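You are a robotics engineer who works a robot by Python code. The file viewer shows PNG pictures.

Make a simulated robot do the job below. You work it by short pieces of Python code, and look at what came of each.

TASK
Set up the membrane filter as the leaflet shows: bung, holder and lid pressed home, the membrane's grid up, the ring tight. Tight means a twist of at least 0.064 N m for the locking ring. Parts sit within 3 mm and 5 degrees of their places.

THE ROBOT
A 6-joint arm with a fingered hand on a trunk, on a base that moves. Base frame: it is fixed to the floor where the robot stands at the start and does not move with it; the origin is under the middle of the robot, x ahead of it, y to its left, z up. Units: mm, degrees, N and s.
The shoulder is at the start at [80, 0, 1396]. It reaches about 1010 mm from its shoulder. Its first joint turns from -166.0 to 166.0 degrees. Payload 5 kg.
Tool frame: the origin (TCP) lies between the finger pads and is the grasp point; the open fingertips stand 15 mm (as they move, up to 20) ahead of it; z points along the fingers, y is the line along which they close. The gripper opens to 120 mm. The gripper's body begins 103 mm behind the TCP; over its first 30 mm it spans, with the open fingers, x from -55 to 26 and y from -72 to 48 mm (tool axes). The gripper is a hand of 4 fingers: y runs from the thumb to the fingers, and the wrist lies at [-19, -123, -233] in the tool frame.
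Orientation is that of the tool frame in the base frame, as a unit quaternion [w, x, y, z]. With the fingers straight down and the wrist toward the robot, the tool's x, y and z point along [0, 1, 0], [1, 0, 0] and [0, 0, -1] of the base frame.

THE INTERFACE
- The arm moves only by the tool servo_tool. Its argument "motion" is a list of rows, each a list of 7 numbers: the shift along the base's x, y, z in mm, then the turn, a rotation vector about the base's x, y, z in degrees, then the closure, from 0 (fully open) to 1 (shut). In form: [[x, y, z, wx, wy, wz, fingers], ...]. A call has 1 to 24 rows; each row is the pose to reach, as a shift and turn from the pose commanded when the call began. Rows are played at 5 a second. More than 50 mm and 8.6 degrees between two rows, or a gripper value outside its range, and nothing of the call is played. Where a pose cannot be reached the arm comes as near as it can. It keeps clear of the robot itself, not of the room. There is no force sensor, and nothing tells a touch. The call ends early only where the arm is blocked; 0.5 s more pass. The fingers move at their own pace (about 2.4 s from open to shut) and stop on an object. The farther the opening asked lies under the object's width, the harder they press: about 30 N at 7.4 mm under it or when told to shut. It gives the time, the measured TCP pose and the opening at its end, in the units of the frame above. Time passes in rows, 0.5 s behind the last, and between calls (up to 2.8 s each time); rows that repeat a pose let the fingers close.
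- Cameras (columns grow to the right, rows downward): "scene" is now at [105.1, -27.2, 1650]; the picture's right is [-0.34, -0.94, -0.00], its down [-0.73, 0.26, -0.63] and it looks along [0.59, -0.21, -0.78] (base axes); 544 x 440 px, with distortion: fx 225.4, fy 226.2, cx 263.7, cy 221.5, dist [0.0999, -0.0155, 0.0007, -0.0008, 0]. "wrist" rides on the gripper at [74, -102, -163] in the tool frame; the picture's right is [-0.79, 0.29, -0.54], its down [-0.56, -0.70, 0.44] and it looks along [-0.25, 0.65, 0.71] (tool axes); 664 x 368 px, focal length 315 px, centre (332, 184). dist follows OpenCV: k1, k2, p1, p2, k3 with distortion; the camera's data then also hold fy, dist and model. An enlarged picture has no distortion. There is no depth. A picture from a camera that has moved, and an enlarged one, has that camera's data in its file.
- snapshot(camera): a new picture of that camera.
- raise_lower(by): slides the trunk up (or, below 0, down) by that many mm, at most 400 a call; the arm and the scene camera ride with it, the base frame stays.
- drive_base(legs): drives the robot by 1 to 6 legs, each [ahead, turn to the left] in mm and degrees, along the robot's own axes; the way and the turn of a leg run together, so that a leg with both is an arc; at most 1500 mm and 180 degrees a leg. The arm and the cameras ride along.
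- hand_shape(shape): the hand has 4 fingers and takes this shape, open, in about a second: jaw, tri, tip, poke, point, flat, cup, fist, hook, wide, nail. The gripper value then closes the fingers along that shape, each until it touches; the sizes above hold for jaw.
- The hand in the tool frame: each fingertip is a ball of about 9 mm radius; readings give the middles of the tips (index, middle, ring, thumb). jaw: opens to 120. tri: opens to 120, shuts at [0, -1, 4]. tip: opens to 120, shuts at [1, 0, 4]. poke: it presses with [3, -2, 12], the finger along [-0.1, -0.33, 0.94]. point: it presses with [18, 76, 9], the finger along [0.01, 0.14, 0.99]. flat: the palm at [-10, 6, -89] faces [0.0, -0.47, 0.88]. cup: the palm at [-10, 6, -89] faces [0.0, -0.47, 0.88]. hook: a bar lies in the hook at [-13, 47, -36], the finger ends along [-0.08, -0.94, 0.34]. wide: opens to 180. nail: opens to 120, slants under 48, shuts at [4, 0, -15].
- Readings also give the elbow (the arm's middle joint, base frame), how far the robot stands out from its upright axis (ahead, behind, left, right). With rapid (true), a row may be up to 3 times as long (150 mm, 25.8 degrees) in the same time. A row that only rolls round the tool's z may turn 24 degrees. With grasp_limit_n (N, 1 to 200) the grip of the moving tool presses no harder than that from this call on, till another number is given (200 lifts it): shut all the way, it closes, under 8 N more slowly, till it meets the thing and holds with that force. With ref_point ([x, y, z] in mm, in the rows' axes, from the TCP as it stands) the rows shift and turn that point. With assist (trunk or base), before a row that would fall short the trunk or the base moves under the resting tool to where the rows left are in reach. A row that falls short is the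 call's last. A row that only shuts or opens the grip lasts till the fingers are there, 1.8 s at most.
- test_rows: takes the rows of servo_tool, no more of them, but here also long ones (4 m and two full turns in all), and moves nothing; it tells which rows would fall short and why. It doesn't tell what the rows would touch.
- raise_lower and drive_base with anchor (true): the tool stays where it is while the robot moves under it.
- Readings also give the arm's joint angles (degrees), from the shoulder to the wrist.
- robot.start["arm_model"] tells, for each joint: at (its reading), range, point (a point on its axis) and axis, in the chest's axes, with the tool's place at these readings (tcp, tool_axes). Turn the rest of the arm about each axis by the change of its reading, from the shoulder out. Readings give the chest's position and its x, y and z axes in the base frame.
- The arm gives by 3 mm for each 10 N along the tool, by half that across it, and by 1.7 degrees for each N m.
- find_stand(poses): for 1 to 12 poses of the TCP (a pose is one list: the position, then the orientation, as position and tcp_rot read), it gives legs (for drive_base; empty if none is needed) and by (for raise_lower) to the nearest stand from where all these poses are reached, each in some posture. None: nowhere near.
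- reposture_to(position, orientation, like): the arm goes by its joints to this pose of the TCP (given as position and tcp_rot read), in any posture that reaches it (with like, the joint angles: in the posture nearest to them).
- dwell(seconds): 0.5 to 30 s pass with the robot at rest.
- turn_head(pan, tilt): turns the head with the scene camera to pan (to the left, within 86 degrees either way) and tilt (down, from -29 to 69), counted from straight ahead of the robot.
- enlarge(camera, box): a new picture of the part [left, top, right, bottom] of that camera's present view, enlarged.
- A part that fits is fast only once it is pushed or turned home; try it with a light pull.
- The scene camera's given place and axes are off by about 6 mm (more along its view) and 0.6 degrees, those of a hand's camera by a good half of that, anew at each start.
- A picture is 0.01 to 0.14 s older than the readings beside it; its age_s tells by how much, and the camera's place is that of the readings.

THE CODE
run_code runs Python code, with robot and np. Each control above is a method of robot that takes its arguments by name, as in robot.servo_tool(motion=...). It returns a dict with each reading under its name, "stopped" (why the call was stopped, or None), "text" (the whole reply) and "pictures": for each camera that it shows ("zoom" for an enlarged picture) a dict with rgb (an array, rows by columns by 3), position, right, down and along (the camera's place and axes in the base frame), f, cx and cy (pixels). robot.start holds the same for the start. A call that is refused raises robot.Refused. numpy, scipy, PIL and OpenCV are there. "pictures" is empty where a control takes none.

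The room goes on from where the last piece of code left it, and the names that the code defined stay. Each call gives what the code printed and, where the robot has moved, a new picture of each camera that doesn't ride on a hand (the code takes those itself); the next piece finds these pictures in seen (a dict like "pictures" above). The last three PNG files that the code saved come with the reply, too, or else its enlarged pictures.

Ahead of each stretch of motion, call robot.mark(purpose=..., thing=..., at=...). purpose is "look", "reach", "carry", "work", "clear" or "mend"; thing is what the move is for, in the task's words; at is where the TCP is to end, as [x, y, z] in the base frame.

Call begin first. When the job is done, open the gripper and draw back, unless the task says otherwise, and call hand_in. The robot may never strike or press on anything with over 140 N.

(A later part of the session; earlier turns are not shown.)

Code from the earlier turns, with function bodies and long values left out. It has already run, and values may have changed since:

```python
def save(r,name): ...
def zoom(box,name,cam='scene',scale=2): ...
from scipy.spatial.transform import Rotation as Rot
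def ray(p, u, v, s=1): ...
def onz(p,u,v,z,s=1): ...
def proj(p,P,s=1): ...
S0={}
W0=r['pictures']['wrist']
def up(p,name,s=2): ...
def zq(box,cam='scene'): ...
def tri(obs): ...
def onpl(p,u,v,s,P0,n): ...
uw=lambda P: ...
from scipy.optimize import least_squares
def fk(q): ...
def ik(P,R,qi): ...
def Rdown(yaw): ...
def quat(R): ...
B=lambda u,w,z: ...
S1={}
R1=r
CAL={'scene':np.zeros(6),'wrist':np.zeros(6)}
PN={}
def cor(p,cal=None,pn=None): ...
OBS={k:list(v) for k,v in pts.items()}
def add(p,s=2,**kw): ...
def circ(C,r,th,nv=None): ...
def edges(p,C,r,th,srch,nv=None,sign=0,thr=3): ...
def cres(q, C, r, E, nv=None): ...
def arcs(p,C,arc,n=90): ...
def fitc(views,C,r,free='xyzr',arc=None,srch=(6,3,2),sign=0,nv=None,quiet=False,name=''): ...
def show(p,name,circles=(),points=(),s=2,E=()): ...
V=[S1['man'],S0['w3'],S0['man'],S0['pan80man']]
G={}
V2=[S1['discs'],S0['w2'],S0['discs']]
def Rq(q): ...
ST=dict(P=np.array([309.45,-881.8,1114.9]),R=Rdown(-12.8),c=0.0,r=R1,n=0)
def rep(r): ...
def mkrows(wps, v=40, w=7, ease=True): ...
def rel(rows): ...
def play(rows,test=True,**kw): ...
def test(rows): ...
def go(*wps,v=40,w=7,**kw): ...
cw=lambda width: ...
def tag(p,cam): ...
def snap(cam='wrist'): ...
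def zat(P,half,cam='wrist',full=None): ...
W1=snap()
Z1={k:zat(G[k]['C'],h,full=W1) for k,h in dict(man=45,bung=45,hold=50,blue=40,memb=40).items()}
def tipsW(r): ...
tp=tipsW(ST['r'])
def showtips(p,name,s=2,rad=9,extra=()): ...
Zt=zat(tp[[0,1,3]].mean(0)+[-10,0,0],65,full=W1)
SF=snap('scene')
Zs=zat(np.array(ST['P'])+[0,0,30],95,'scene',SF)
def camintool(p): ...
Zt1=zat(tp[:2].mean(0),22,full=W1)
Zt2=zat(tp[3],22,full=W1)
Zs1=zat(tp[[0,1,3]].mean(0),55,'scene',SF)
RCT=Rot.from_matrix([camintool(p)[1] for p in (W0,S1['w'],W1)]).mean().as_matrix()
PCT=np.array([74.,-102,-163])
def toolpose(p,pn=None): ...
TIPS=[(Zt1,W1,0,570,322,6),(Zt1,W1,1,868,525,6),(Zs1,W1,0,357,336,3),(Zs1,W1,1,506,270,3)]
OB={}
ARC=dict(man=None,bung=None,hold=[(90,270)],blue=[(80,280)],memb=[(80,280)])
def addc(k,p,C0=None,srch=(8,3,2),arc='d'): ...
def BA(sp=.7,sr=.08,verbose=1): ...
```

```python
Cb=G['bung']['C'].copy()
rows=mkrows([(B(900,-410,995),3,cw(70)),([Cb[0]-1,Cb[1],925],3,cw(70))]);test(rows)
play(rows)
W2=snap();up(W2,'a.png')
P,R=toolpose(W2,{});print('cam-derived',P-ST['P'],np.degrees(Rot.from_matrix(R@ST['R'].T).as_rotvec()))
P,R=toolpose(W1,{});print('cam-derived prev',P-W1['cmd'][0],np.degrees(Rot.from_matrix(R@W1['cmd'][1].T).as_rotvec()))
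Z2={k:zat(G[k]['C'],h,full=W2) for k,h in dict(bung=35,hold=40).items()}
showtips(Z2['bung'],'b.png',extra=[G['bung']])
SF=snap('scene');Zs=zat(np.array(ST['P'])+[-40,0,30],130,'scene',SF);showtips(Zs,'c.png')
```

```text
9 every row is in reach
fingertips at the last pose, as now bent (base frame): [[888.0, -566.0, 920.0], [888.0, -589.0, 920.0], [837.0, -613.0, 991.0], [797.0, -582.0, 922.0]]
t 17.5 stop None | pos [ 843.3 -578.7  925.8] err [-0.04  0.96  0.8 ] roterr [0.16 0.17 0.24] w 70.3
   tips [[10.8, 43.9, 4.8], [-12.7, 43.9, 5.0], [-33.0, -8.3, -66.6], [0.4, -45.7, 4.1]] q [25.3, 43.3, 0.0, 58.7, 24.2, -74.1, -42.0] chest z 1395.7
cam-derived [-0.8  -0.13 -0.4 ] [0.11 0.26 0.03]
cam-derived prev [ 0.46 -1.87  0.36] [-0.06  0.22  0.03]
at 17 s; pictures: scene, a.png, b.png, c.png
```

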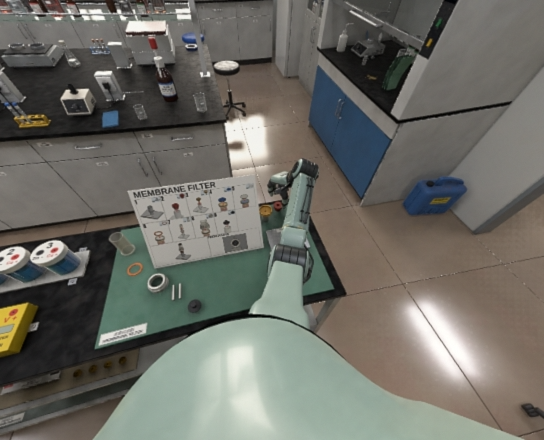

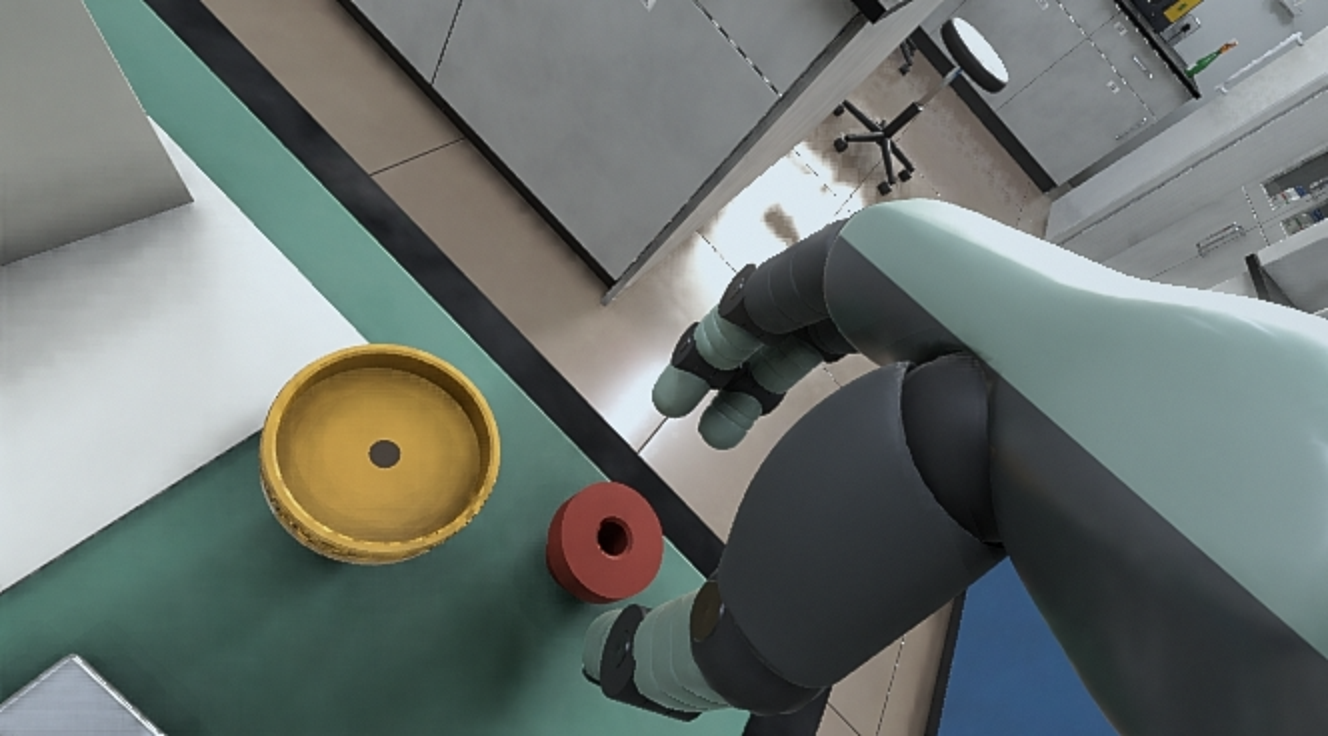

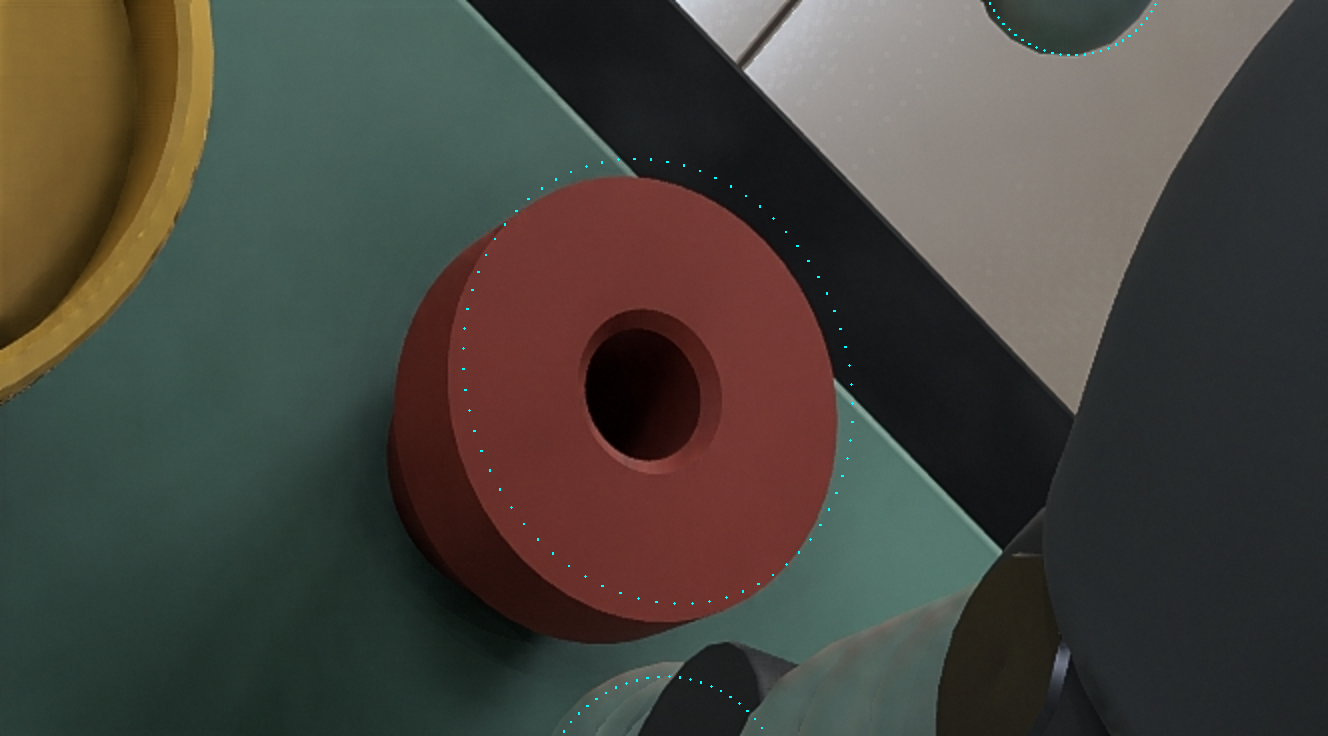

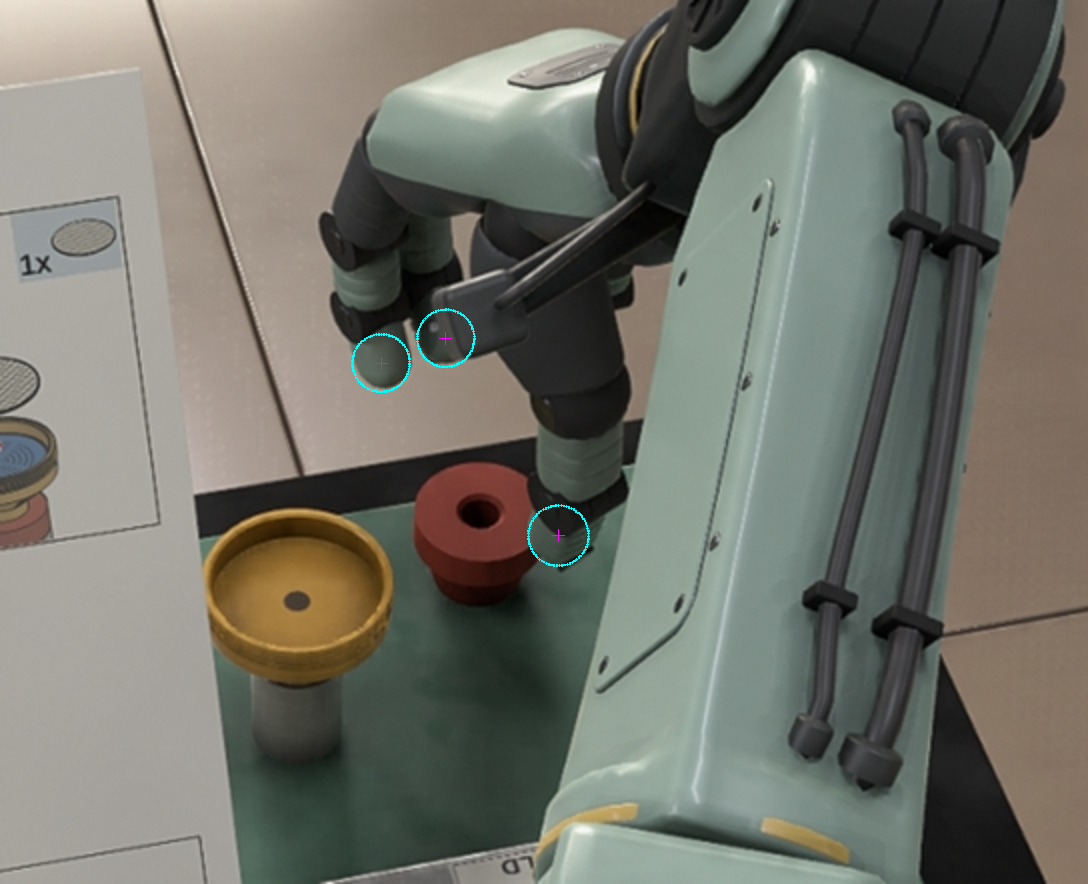

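```python
TIPS=[(Zt1,W1,0,570,322,12),(Zt1,W1,1,868,525,12),(Zs1,W1,0,357,336,6),(Zs1,W1,1,506,270,6)]
g=addc('bung',Z2['bung'],srch=(16,6,3,2));ARC['hold']=[(70,290)]
g2=addc('hold',Z2['hold'],G['hold']['C']+g['C']-G['bung']['C'],srch=(6,3,2))
print(fitc(Z2['bung'],g['C'],21,free='xyz',srch=(2,2))['C'],fitc(Z2['hold'],g2['C'],28,free='xyz',srch=(2,2),arc=[(70,290)])['C'])
Zt=zat(tipsW(ST['r'])[:2].mean(0),22,full=W2)
XP=BA()
print(fitc(Z2['bung'],G['bung']['C'],21,free='xyz',srch=(2,2))['C'],fitc(Z2['hold'],G['hold']['C'],28,free='xyz',srch=(2,2),arc=[(70,290)])['C'])
fitc(Z1['man'],G['man']['C'],21,free='xyz',srch=(2,2),name='man z1');fitc(Z1['bung'],G['bung']['C'],21,free='xyz',srch=(2,2),name='bung z1')
showtips(Zt,'a.png');show(Z2['hold'],'b.png',[G['hold']])
```

```text
bung C [ 842.   -578.64  887.92] dia 42.00 tilt  n 61 mad 0.28
hold C [ 808.76 -500.11  928.22] dia 56.05 tilt  n 44 mad 0.24
 C [ 842.94 -579.6   885.98] dia 42.00 tilt  n 88 mad 0.16
 C [ 809.67 -499.78  926.77] dia 56.00 tilt  n 56 mad 0.19
[ 842.94 -579.6   885.98] [ 809.67 -499.78  926.77]
cost 25.898811295243018 {'scene': array([-1.24, -2.17, -5.73,  0.14, -0.09,  0.26]), 'wrist': array([-2.68, -3.53,  0.8 , -0.25, -0.13,  0.03])} 
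 sd [1.61 2.31 1.9  0.14 0.1  0.11 0.72 0.7  2.05 0.12 0.13 0.12]
tip res [ 0.12 -0.25 -0.26 -0.16  0.11 -0.09 -0.02  0.09]
   p80 [ 0.06  0.12 -0.03  0.01  0.   -0.  ]
   s0 [ 0.07 -0.1  -0.01 -0.01 -0.    0.02]
   s1 [ 0.02  0.07  0.12  0.02 -0.01 -0.01]
   s1b [-0.03 -0.05  0.01 -0.01  0.   -0.01]
   w0 [ 0.13 -0.34 -0.09 -0.    0.02 -0.01]
   w1 [ 0.13 -0.2   0.17 -0.02 -0.04 -0.03]
   w15.2 [-0.84  0.58 -0.93  0.02  0.07  0.04]
   w17.5 [ 0.35 -0.04  0.66 -0.02 -0.02 -0.01]
matBR [ 856.71 -683.16  855.44] [2.33 1.4  2.52] [0.6, 0.5, 1.1, 2.4]
plFL [ 631.4  -446.22  868.66] [1.59 1.02 2.26] [0.1, 0.9, 0.8, 0.3]
man [ 671.41 -535.65  956.77] [1.5  0.93 1.91] [0.1, 0.3, 0.2, 0.2, 0.2]
bung [ 843.68 -579.89  885.98] [1.82 1.06 2.15] [0.0, 0.2, 0.2, 0.2, 0.3, 0.2]
hold [ 810.15 -500.09  926.84] [1.72 0.93 2.1 ] [0.3, 0.2, 0.2, 0.2]
blue [ 568.37 -417.9   872.08] [1.37 0.96 2.06] [0.2, 0.2, 0.2, 0.1, 0.1]
memb [ 550.32 -516.6   869.92] [1.38 1.01 2.01] [0.1, 0.1, 0.4, 0.1, 0.1]
 C [ 843.21 -579.84  886.76] dia 42.00 tilt  n 87 mad 0.11
 C [ 810.48 -499.91  926.95] dia 56.00 tilt  n 51 mad 0.11
[ 843.21 -579.84  886.76] [ 810.48 -499.91  926.95]
man z1 C [ 671.49 -535.68  956.75] dia 42.00 tilt  n 90 mad 0.06
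bung z1 C [ 843.3  -579.89  886.28] dia 42.00 tilt  n 88 mad 0.09
at 17 s; pictures: a.png, b.png
```

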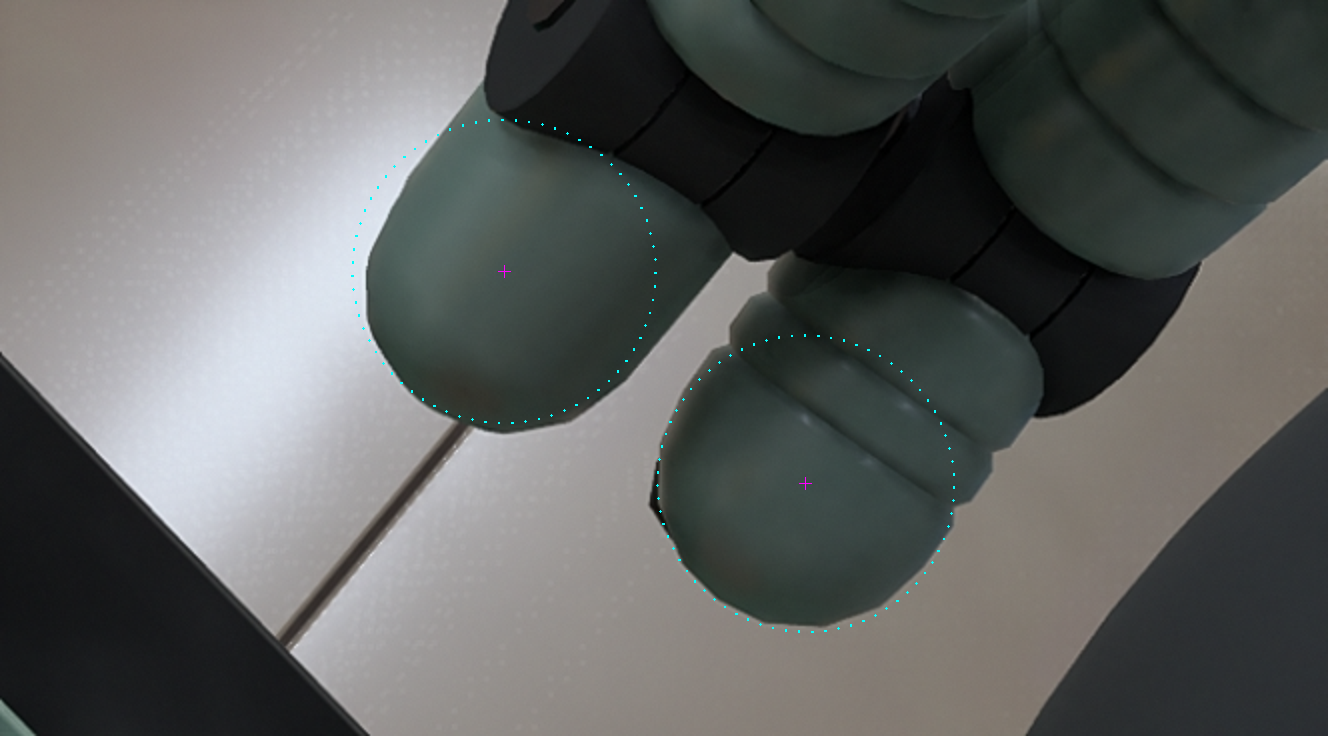

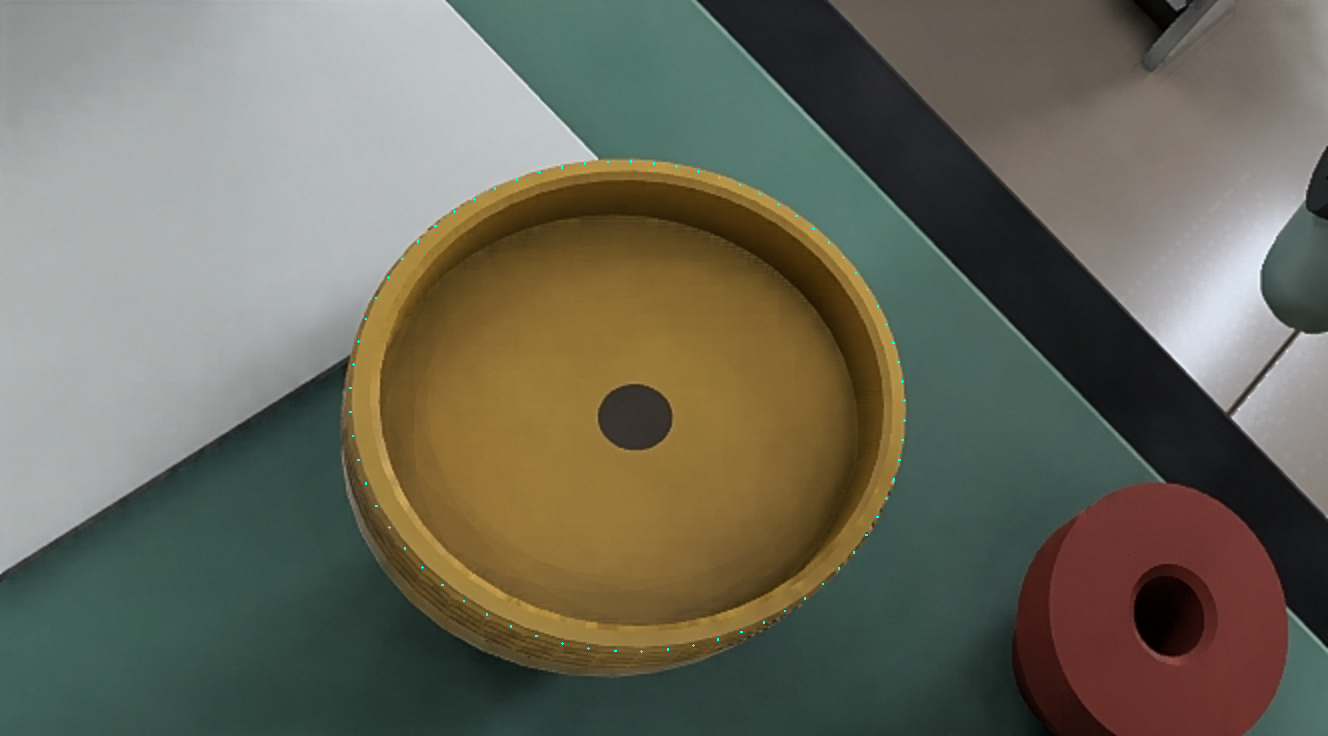

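```python
Cb=np.array([843.5,-579.9,886.3])
for p in (Z1['bung'],Z2['bung']):
    fitc(p,Cb-[0,0,12],21,free='z',arc=[(-50,50)],srch=(8,3),name='head bottom')
fitc(Z1['bung'],Cb-[0,0,30],14,free='r',arc=[(-50,50)],srch=(8,3),name='plug bottom')
go(([842.7,-579.9,885],3,cw(58)),v=20)
r=go((None,None,1.0),grasp_limit_n=25)
W3=snap();Z3=zat(Cb,55,full=W3);showtips(Z3,'a.png')
g=fitc(Z3,Cb,21,free='xyz',arc=[(70,290)],srch=(12,5,2),name='bung');fitc(Z3,g['C'],7.5,free='xyr',srch=(5,2),name='hole')
```

```text
head bottom C [ 843.5  -579.9   874.09] dia 42.00 tilt  n 25 mad 0.08
head bottom C [ 843.5  -579.9   874.08] dia 42.00 tilt  n 25 mad 0.30
plug bottom C [ 843.5 -579.9  856.3] dia 28.45 tilt  n 26 mad 0.11
t 18.7 stop None | pos [ 842.5 -579.7  884.7] err [-0.2  0.2 -0.3] roterr [ 0.08  0.08 -0.08] w 56.8
   tips [[10.8, 36.9, 4.8], [-12.2, 37.7, 3.9], [-33.0, -8.3, -66.6], [0.4, -37.4, 2.7]] q [25.4, 42.8, 0.0, 52.7, 25.2, -68.2, -44.9] chest z 1395.7
t 21.8 stop None | pos [ 842.5 -579.7  884.7] err [-0.2  0.2 -0.3] roterr [ 0.08  0.08 -0.08] w 0.3
   tips [[11.2, 4.0, 4.0], [-12.2, 4.3, 3.5], [-33.0, -8.3, -66.6], [-0.1, -8.0, 2.7]] q [25.4, 42.8, 0.0, 52.8, 25.2, -68.2, -44.9] chest z 1395.7
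bung C [ 842.9  -577.38  889.76] dia 42.00 tilt  n 27 mad 0.41
hole C [ 843.4  -577.77  889.76] dia 14.99 tilt  n 20 mad 0.41
at 22 s; pictures: scene, a.png
```

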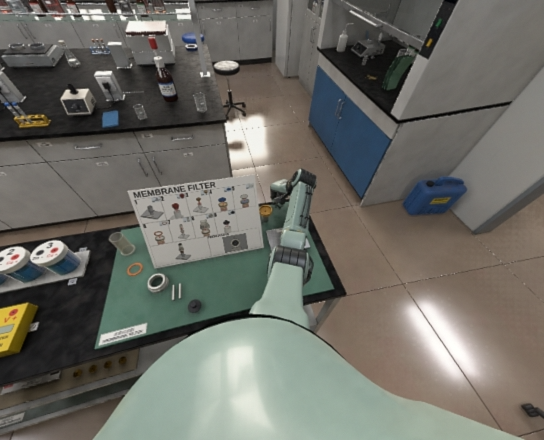

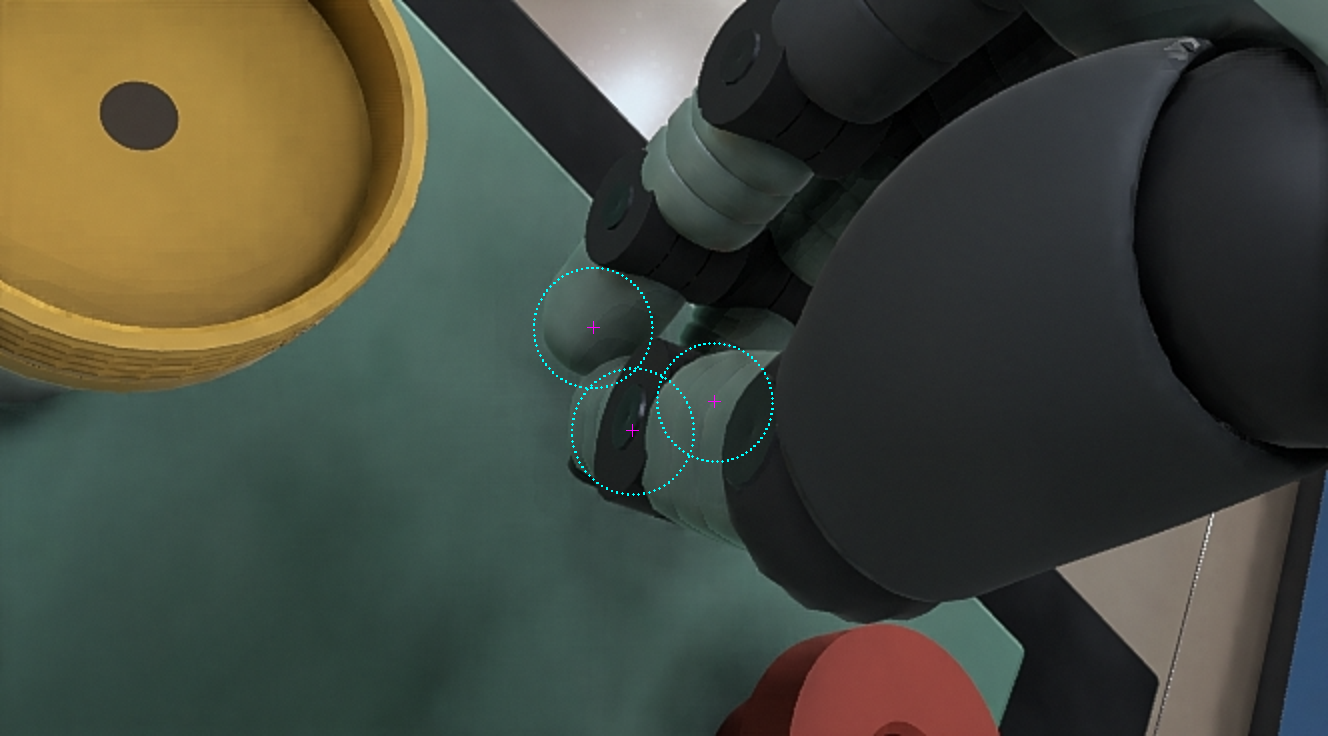

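```python
print(ST['r']['text'])
up(W3,'a.png')
SF=snap('scene');Zs=zat(np.array(ST['P'])+[-20,-30,10],110,'scene',SF);showtips(Zs,'c.png')
Zb=zoom([320,260,460,368],'b.png','wrist');tag(Zb,'wrist')
```

```text
t: 21.8
position: [842.5, -579.7, 884.7]
tcp_rot: [-0.001, 0.689, 0.725, 0.0]
width: 0.3
shape: tri
fingertips: [[11.2, 4.0, 4.0], [-12.2, 4.3, 3.5], [-33.0, -8.3, -66.6], [-0.1, -8.0, 2.7]]
joint angles: [25.4, 42.8, 0.0, 52.8, 25.2, -68.2, -44.9]
elbow: [456.5, -392.3, 1121.8]
joints allow a turn about the tool's z of: [110.0, -20.0]
trunk travel left (down, up): [-675.0, 165.0]
robot x, y, heading: [135.1, -190.6, -12.6]
stands out: [836.0, 296.0, 338.0, 338.0]
chest position: [135.3, -188.2, 1395.7]
chest axes: [[0.9751, -0.2217, -0.0001], [0.2217, 0.9751, 0.0001], [0.0001, -0.0001, 1.0]]
head pan, tilt: [-12.1, 51.9]
at 22 s; pictures: a.png, c.png, b.png
```

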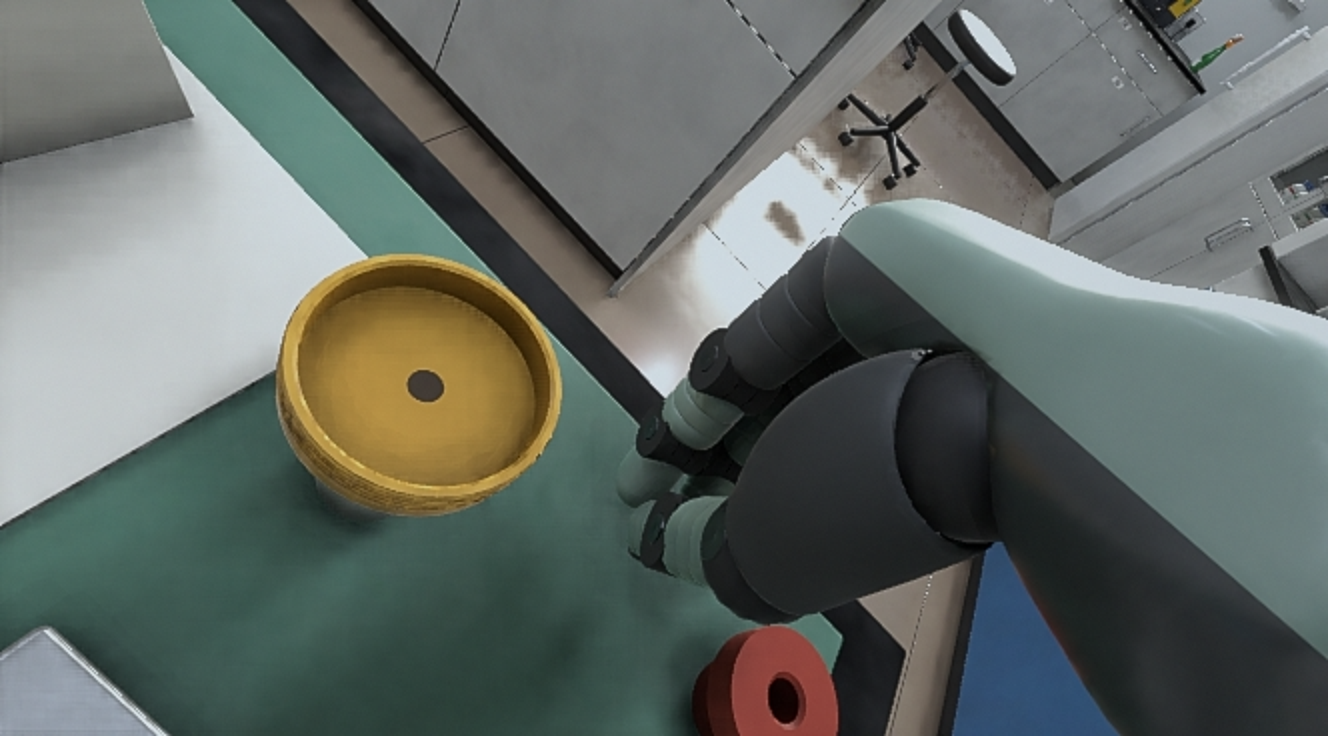

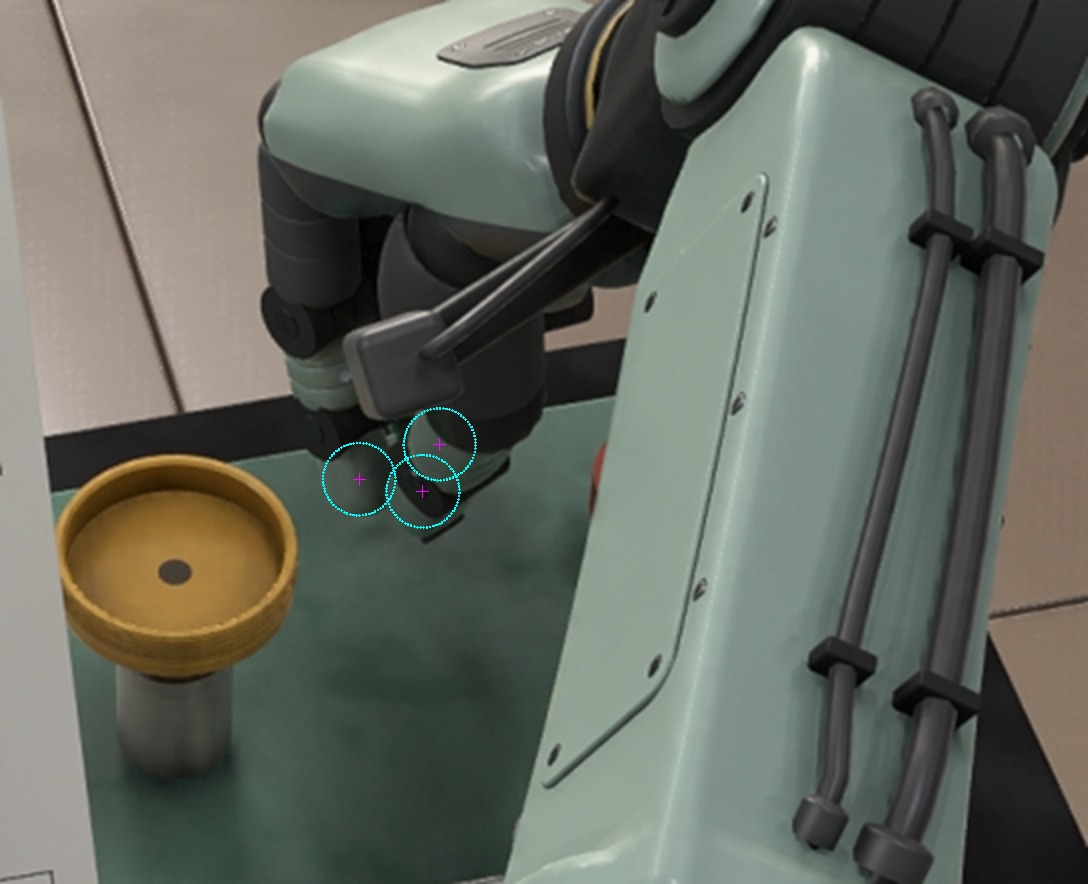

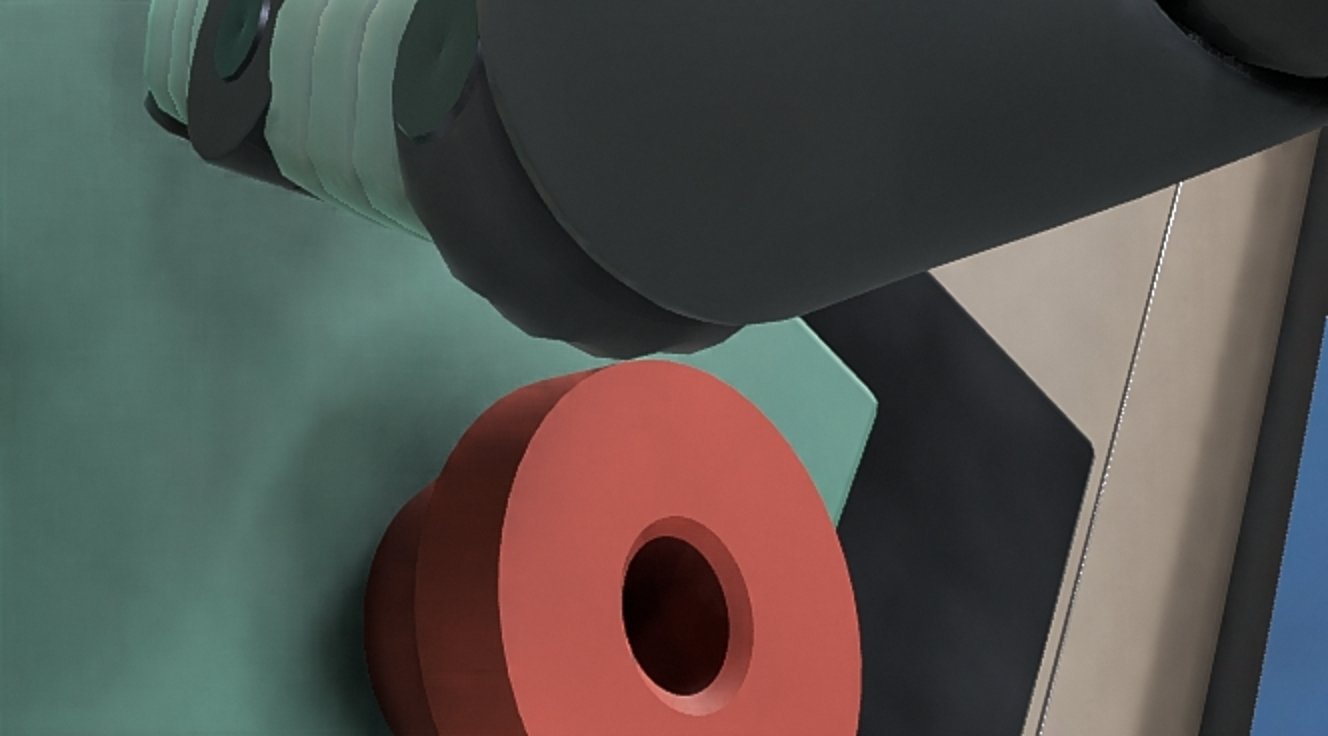

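```python
C0=onz(cor(Zb),688,615,886.3,2);print(C0,uw(C0))
g=fitc(Zb,C0,21,free='xy',srch=(10,4,2),name='bung');Cb=g['C'];print(Rq(ST['r']['tcp_rot']).T@(Cb-ST['P']))
fitc(Zb,Cb,21,free='xyz',srch=(3,2),name='bung')
OB['bung0']=OB.pop('bung')
rows=mkrows([(ST['P']+[0,0,22],3,cw(25)),([Cb[0]-1,Cb[1],908],-2,cw(62)),(None,None,cw(62))],v=14);test(rows)
```

```text
[ 810.57 -638.06  886.3 ] [ 925.64 -455.35  886.3 ]
bung C [ 810.8  -637.78  886.3 ] dia 42.00 tilt  n 52 mad 0.25
[-56.18 -34.8   -1.33]
bung C [ 810.06 -636.87  887.63] dia 42.00 tilt  n 56 mad 0.11
8 every row is in reach
fingertips at the last pose, as now bent (base frame): [[814.0, -627.0, 904.0], [813.0, -650.0, 904.0], [800.0, -670.0, 974.0], [801.0, -637.0, 905.0]]
at 22 s; pictures: scene
```

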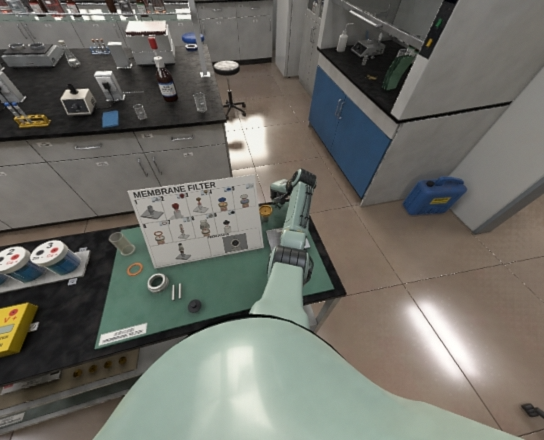

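```python
robot.mark(purpose='mend',thing='bung',at=[810,-638,885])
go((ST['P']+[-3,-5,24],3,cw(25)),([Cb[0]-1,Cb[1],909],3,cw(66)),v=14)
W4=snap();Z4=zat(Cb,45,full=W4);g=fitc(Z4,Cb,21,free='xyz',srch=(12,5,2),name='bung')
def intool(p,C):
    P,R=toolpose(p);return R.T@(np.array(C)-P)
print('in tool',intool(Z4,g['C']));showtips(Z4,'a.png',extra=[g])
```

```text
t 23.9 stop None | pos [ 809.2 -639.1  909.8] err [-0.6  -1.32  0.8 ] roterr [ 0.08  0.08 -0.08] w 37.1
   tips [[12.7, 29.5, 5.3], [-10.8, 29.6, 4.7], [-33.0, -8.3, -66.6], [-0.6, -30.0, 2.3]] q [31.2, 45.6, 0.0, 51.6, 27.5, -72.2, -49.7] chest z 1395.7
bung C [ 809.31 -637.29  886.98] dia 42.00 tilt  n 74 mad 0.05
in tool [ 1.52  0.9  22.76]
at 24 s; pictures: scene, a.png
```

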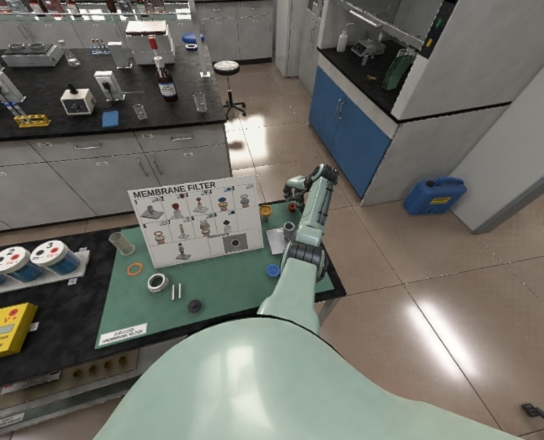

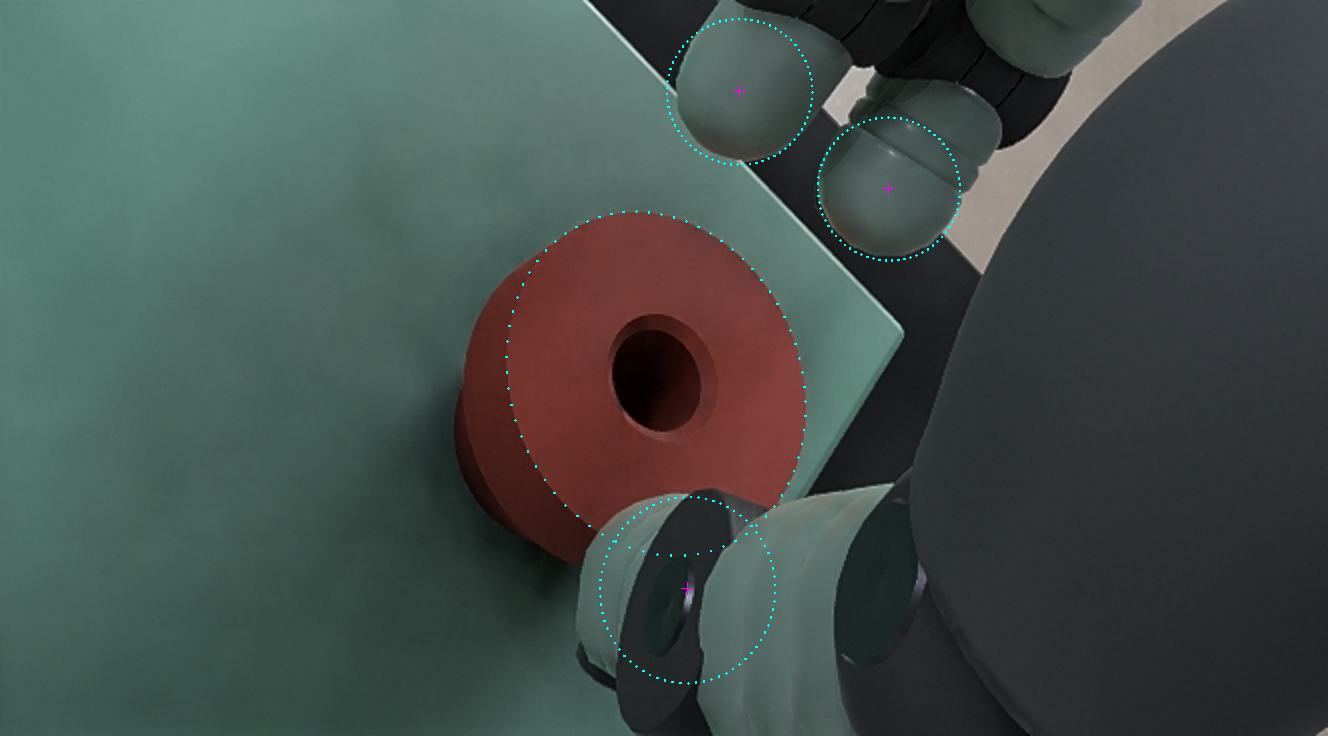

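```python
Cb=g['C'].copy()
go(([808.9,-636.9,885.5],3,cw(56)),v=10)
W5=snap();Z5=zat(Cb,45,full=W5);g=fitc(Z5,Cb,21,free='xyz',srch=(12,5,2),name='bung');print('in tool',intool(Z5,g['C']));showtips(Z5,'a.png',extra=[g])
r=go((None,None,cw(35.5)),grasp_limit_n=8)
W6=snap();Z6=zat(Cb,45,full=W6);g=fitc(Z6,Cb,21,free='xyz',srch=(12,5,2),name='bung');print('in tool',intool(Z6,g['C']));showtips(Z6,'b.png',extra=[g])
```

```text
t 25.5 stop None | pos [ 808.9 -637.9  883.4] err [ 0.  -1.  -2.1] roterr [ 0.08  0.08 -0.08] w 55.6
   tips [[11.2, 36.9, 4.5], [-10.9, 37.3, 4.9], [-33.0, -7.6, -64.9], [0.7, -38.6, 2.4]] q [31.1, 45.4, 0.0, 47.7, 28.1, -68.6, -51.6] chest z 1395.7
bung C [ 809.44 -636.45  887.78] dia 42.00 tilt  n 82 mad 0.07
in tool [ 0.07  1.35 -2.24]
t 27.0 stop None | pos [ 808.9 -638.   883.2] err [ 0.  -1.1 -2.3] roterr [ 0.08  0.08 -0.08] w 36.9
   tips [[11.2, 25.9, 4.2], [-11.0, 26.5, 4.4], [-32.6, -8.1, -70.5], [-0.3, -28.1, 2.4]] q [31.1, 45.4, 0.0, 47.7, 28.1, -68.6, -51.6] chest z 1395.7
bung C [ 809.39 -636.16  888.82] dia 42.00 tilt  n 66 mad 0.29
in tool [ 0.4   1.34 -3.48]
at 27 s; pictures: scene, a.png, b.png
```

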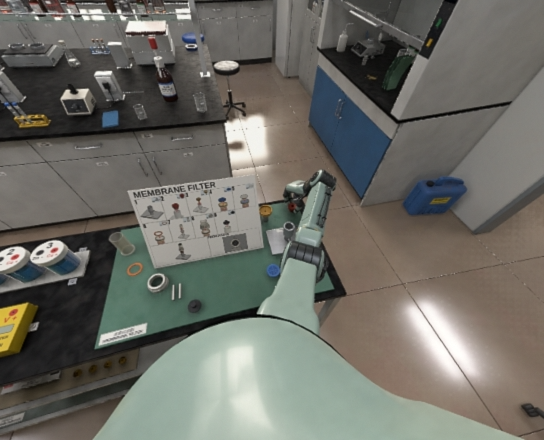

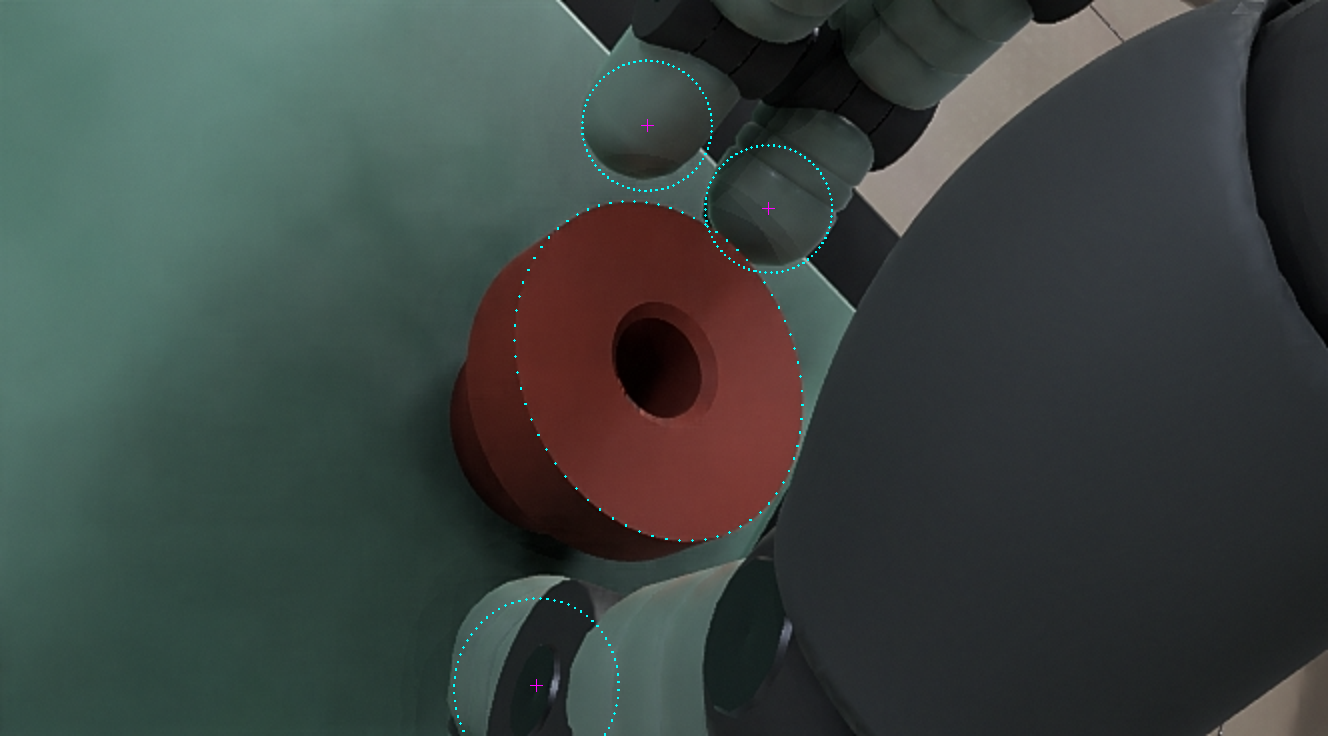

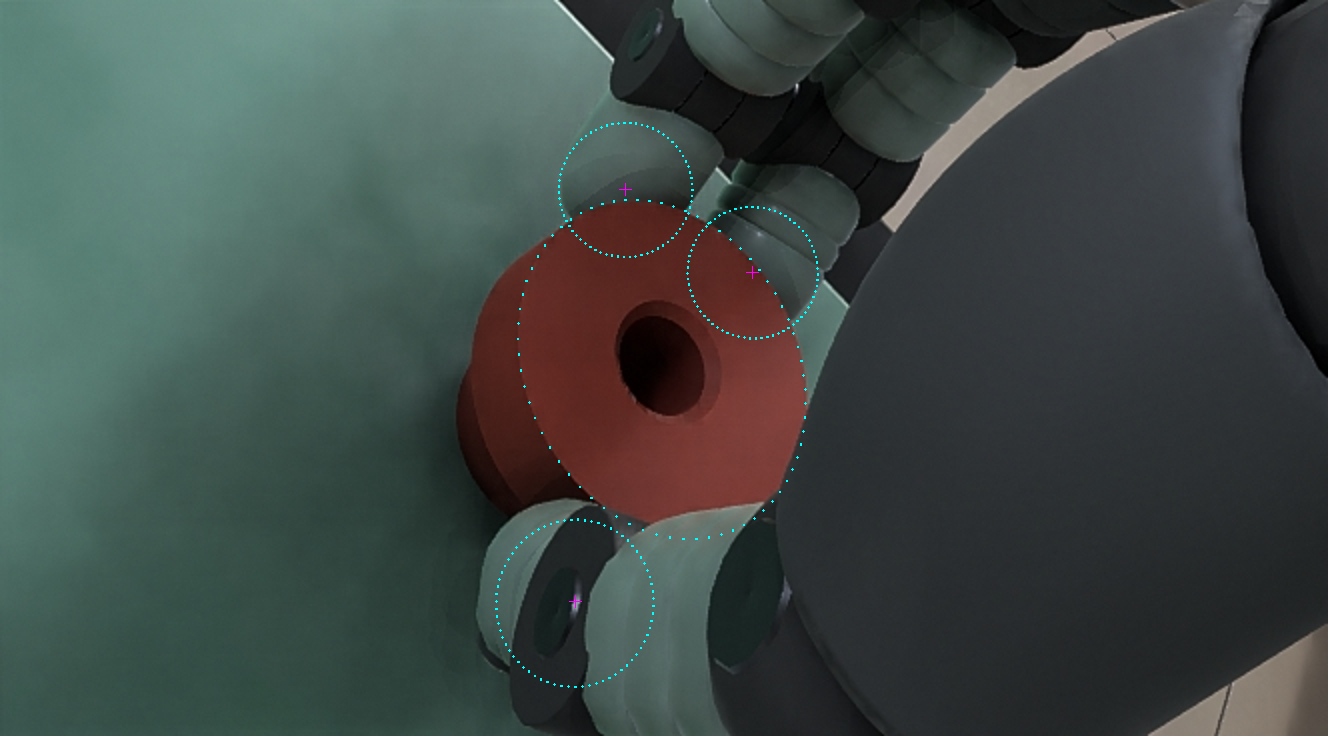

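```python
M=G['man']['C'].copy();R=Rdown(3)
Pt=M+[0,0,38]-R@np.array([0.2,1.3,-3.0])
robot.mark(purpose='carry',thing='bung',at=[float(x) for x in Pt-[0,0,26]])
rows=mkrows([(ST['P']+[-4,3,35],3,None),(Pt+[70,-50,0],3,None),(Pt,3,None)],v=32);test(rows);play(rows)
W7=snap();Z7=zat(Pt-[0,0,20],60,full=W7)
gb=fitc(Z7,Pt+R@np.array([0.2,1.3,-3.0]),21,free='xyzt',srch=(8,4,2),name='bung');print('in tool',intool(Z7,gb['C']))
gm=fitc(Z7,M,21,free='xyz',srch=(8,4,2),name='man');print('in tool',intool(Z7,gm['C']))
showtips(Z7,'a.png',extra=[gb,gm])
SF=snap('scene');Zs=zat(Pt-[0,0,20],70,'scene',SF);showtips(Zs,'b.png',extra=[gb,gm])
```

```text
9 every row is in reach
fingertips at the last pose, as now bent (base frame): [[695.0, -524.0, 988.0], [696.0, -546.0, 988.0], [663.0, -569.0, 1062.0], [642.0, -537.0, 989.0]]
t 29.3 stop None | pos [ 668.2 -536.9  991.4] err [-1.92 -0.98 -0.37] roterr [ 0.    0.   -0.08] w 34.3
   tips [[11.0, 24.8, 4.9], [-10.4, 25.8, 4.7], [-32.6, -7.2, -74.8], [-0.7, -29.0, 4.0]] q [34.0, 23.9, 0.0, 105.4, 27.9, -101.7, -37.2] chest z 1395.7
bung C [ 670.76 -536.9   992.08] dia 42.00 tilt [-0.18  2.42] n 68 mad 0.16
in tool [-0.4   2.47  0.11]
man C [ 672.28 -535.54  956.2 ] dia 42.00 tilt  n 42 mad 0.15
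in tool [ 0.93  3.98 36.  ]
at 29 s; pictures: scene, a.png, b.png
```

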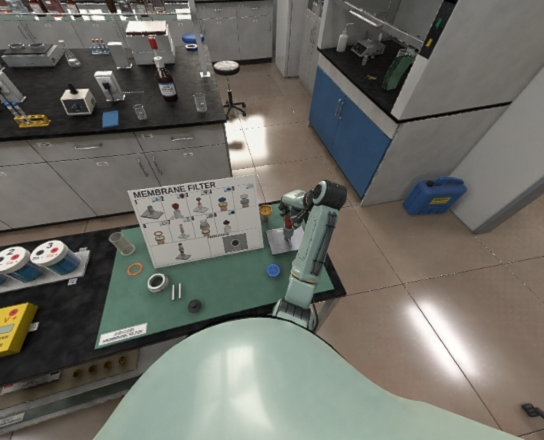

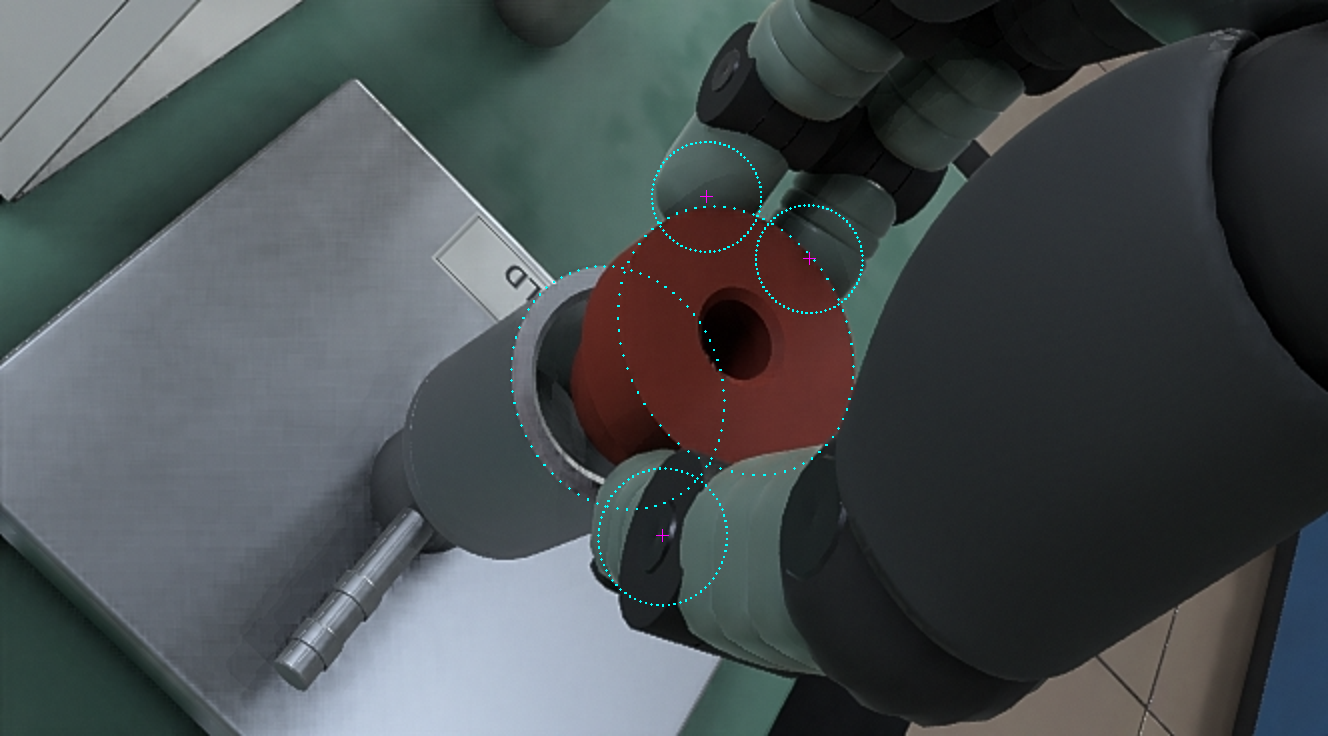

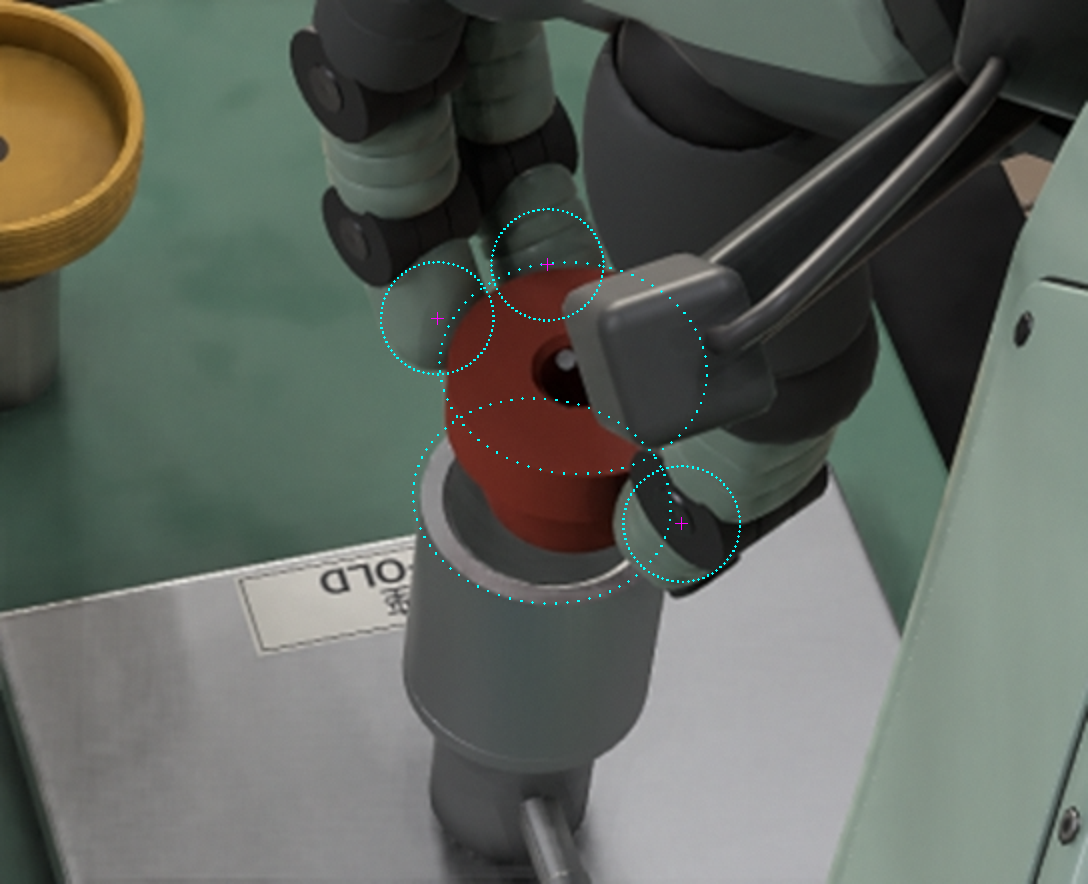

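```python
Z7b=zat(Pt-[0,0,18],34,full=W7)
gb=fitc(Z7b,gb['C'],21,free='xyz',arc=[(-75,20),(100,290)],srch=(6,3,2),name='bung')
gbt=fitc(Z7b,gb['C'],21,free='xyzt',arc=[(-75,20),(100,290)],srch=(3,2),name='bung')
gp=fitc(Z7b,gb['C']-[0,0,30],14.2,free='xy',arc=[(-70,20)],srch=(8,4,2),name='plug')
gm=fitc(Z7b,gm['C'],21,free='xyz',arc=[(-130,15)],srch=(6,3,2),name='man')
gm2=fitc(Z7b,M,21,free='xy',arc=[(-130,15)],srch=(6,3,2),name='man')
show(Z7b,'a.png',[gb,gp,gm])
```

```text
bung C [ 668.07 -535.91  995.65] dia 42.00 tilt  n 50 mad 0.32
bung C [ 669.49 -536.37  993.91] dia 42.00 tilt [0.53 1.81] n 55 mad 0.10
plug C [ 668.49 -536.74  965.65] dia 28.40 tilt  n 20 mad 0.15
man C [ 671.57 -535.35  957.51] dia 42.00 tilt  n 33 mad 0.09
man C [ 671.96 -535.52  956.77] dia 42.00 tilt  n 32 mad 0.14
at 29 s; pictures: a.png
```

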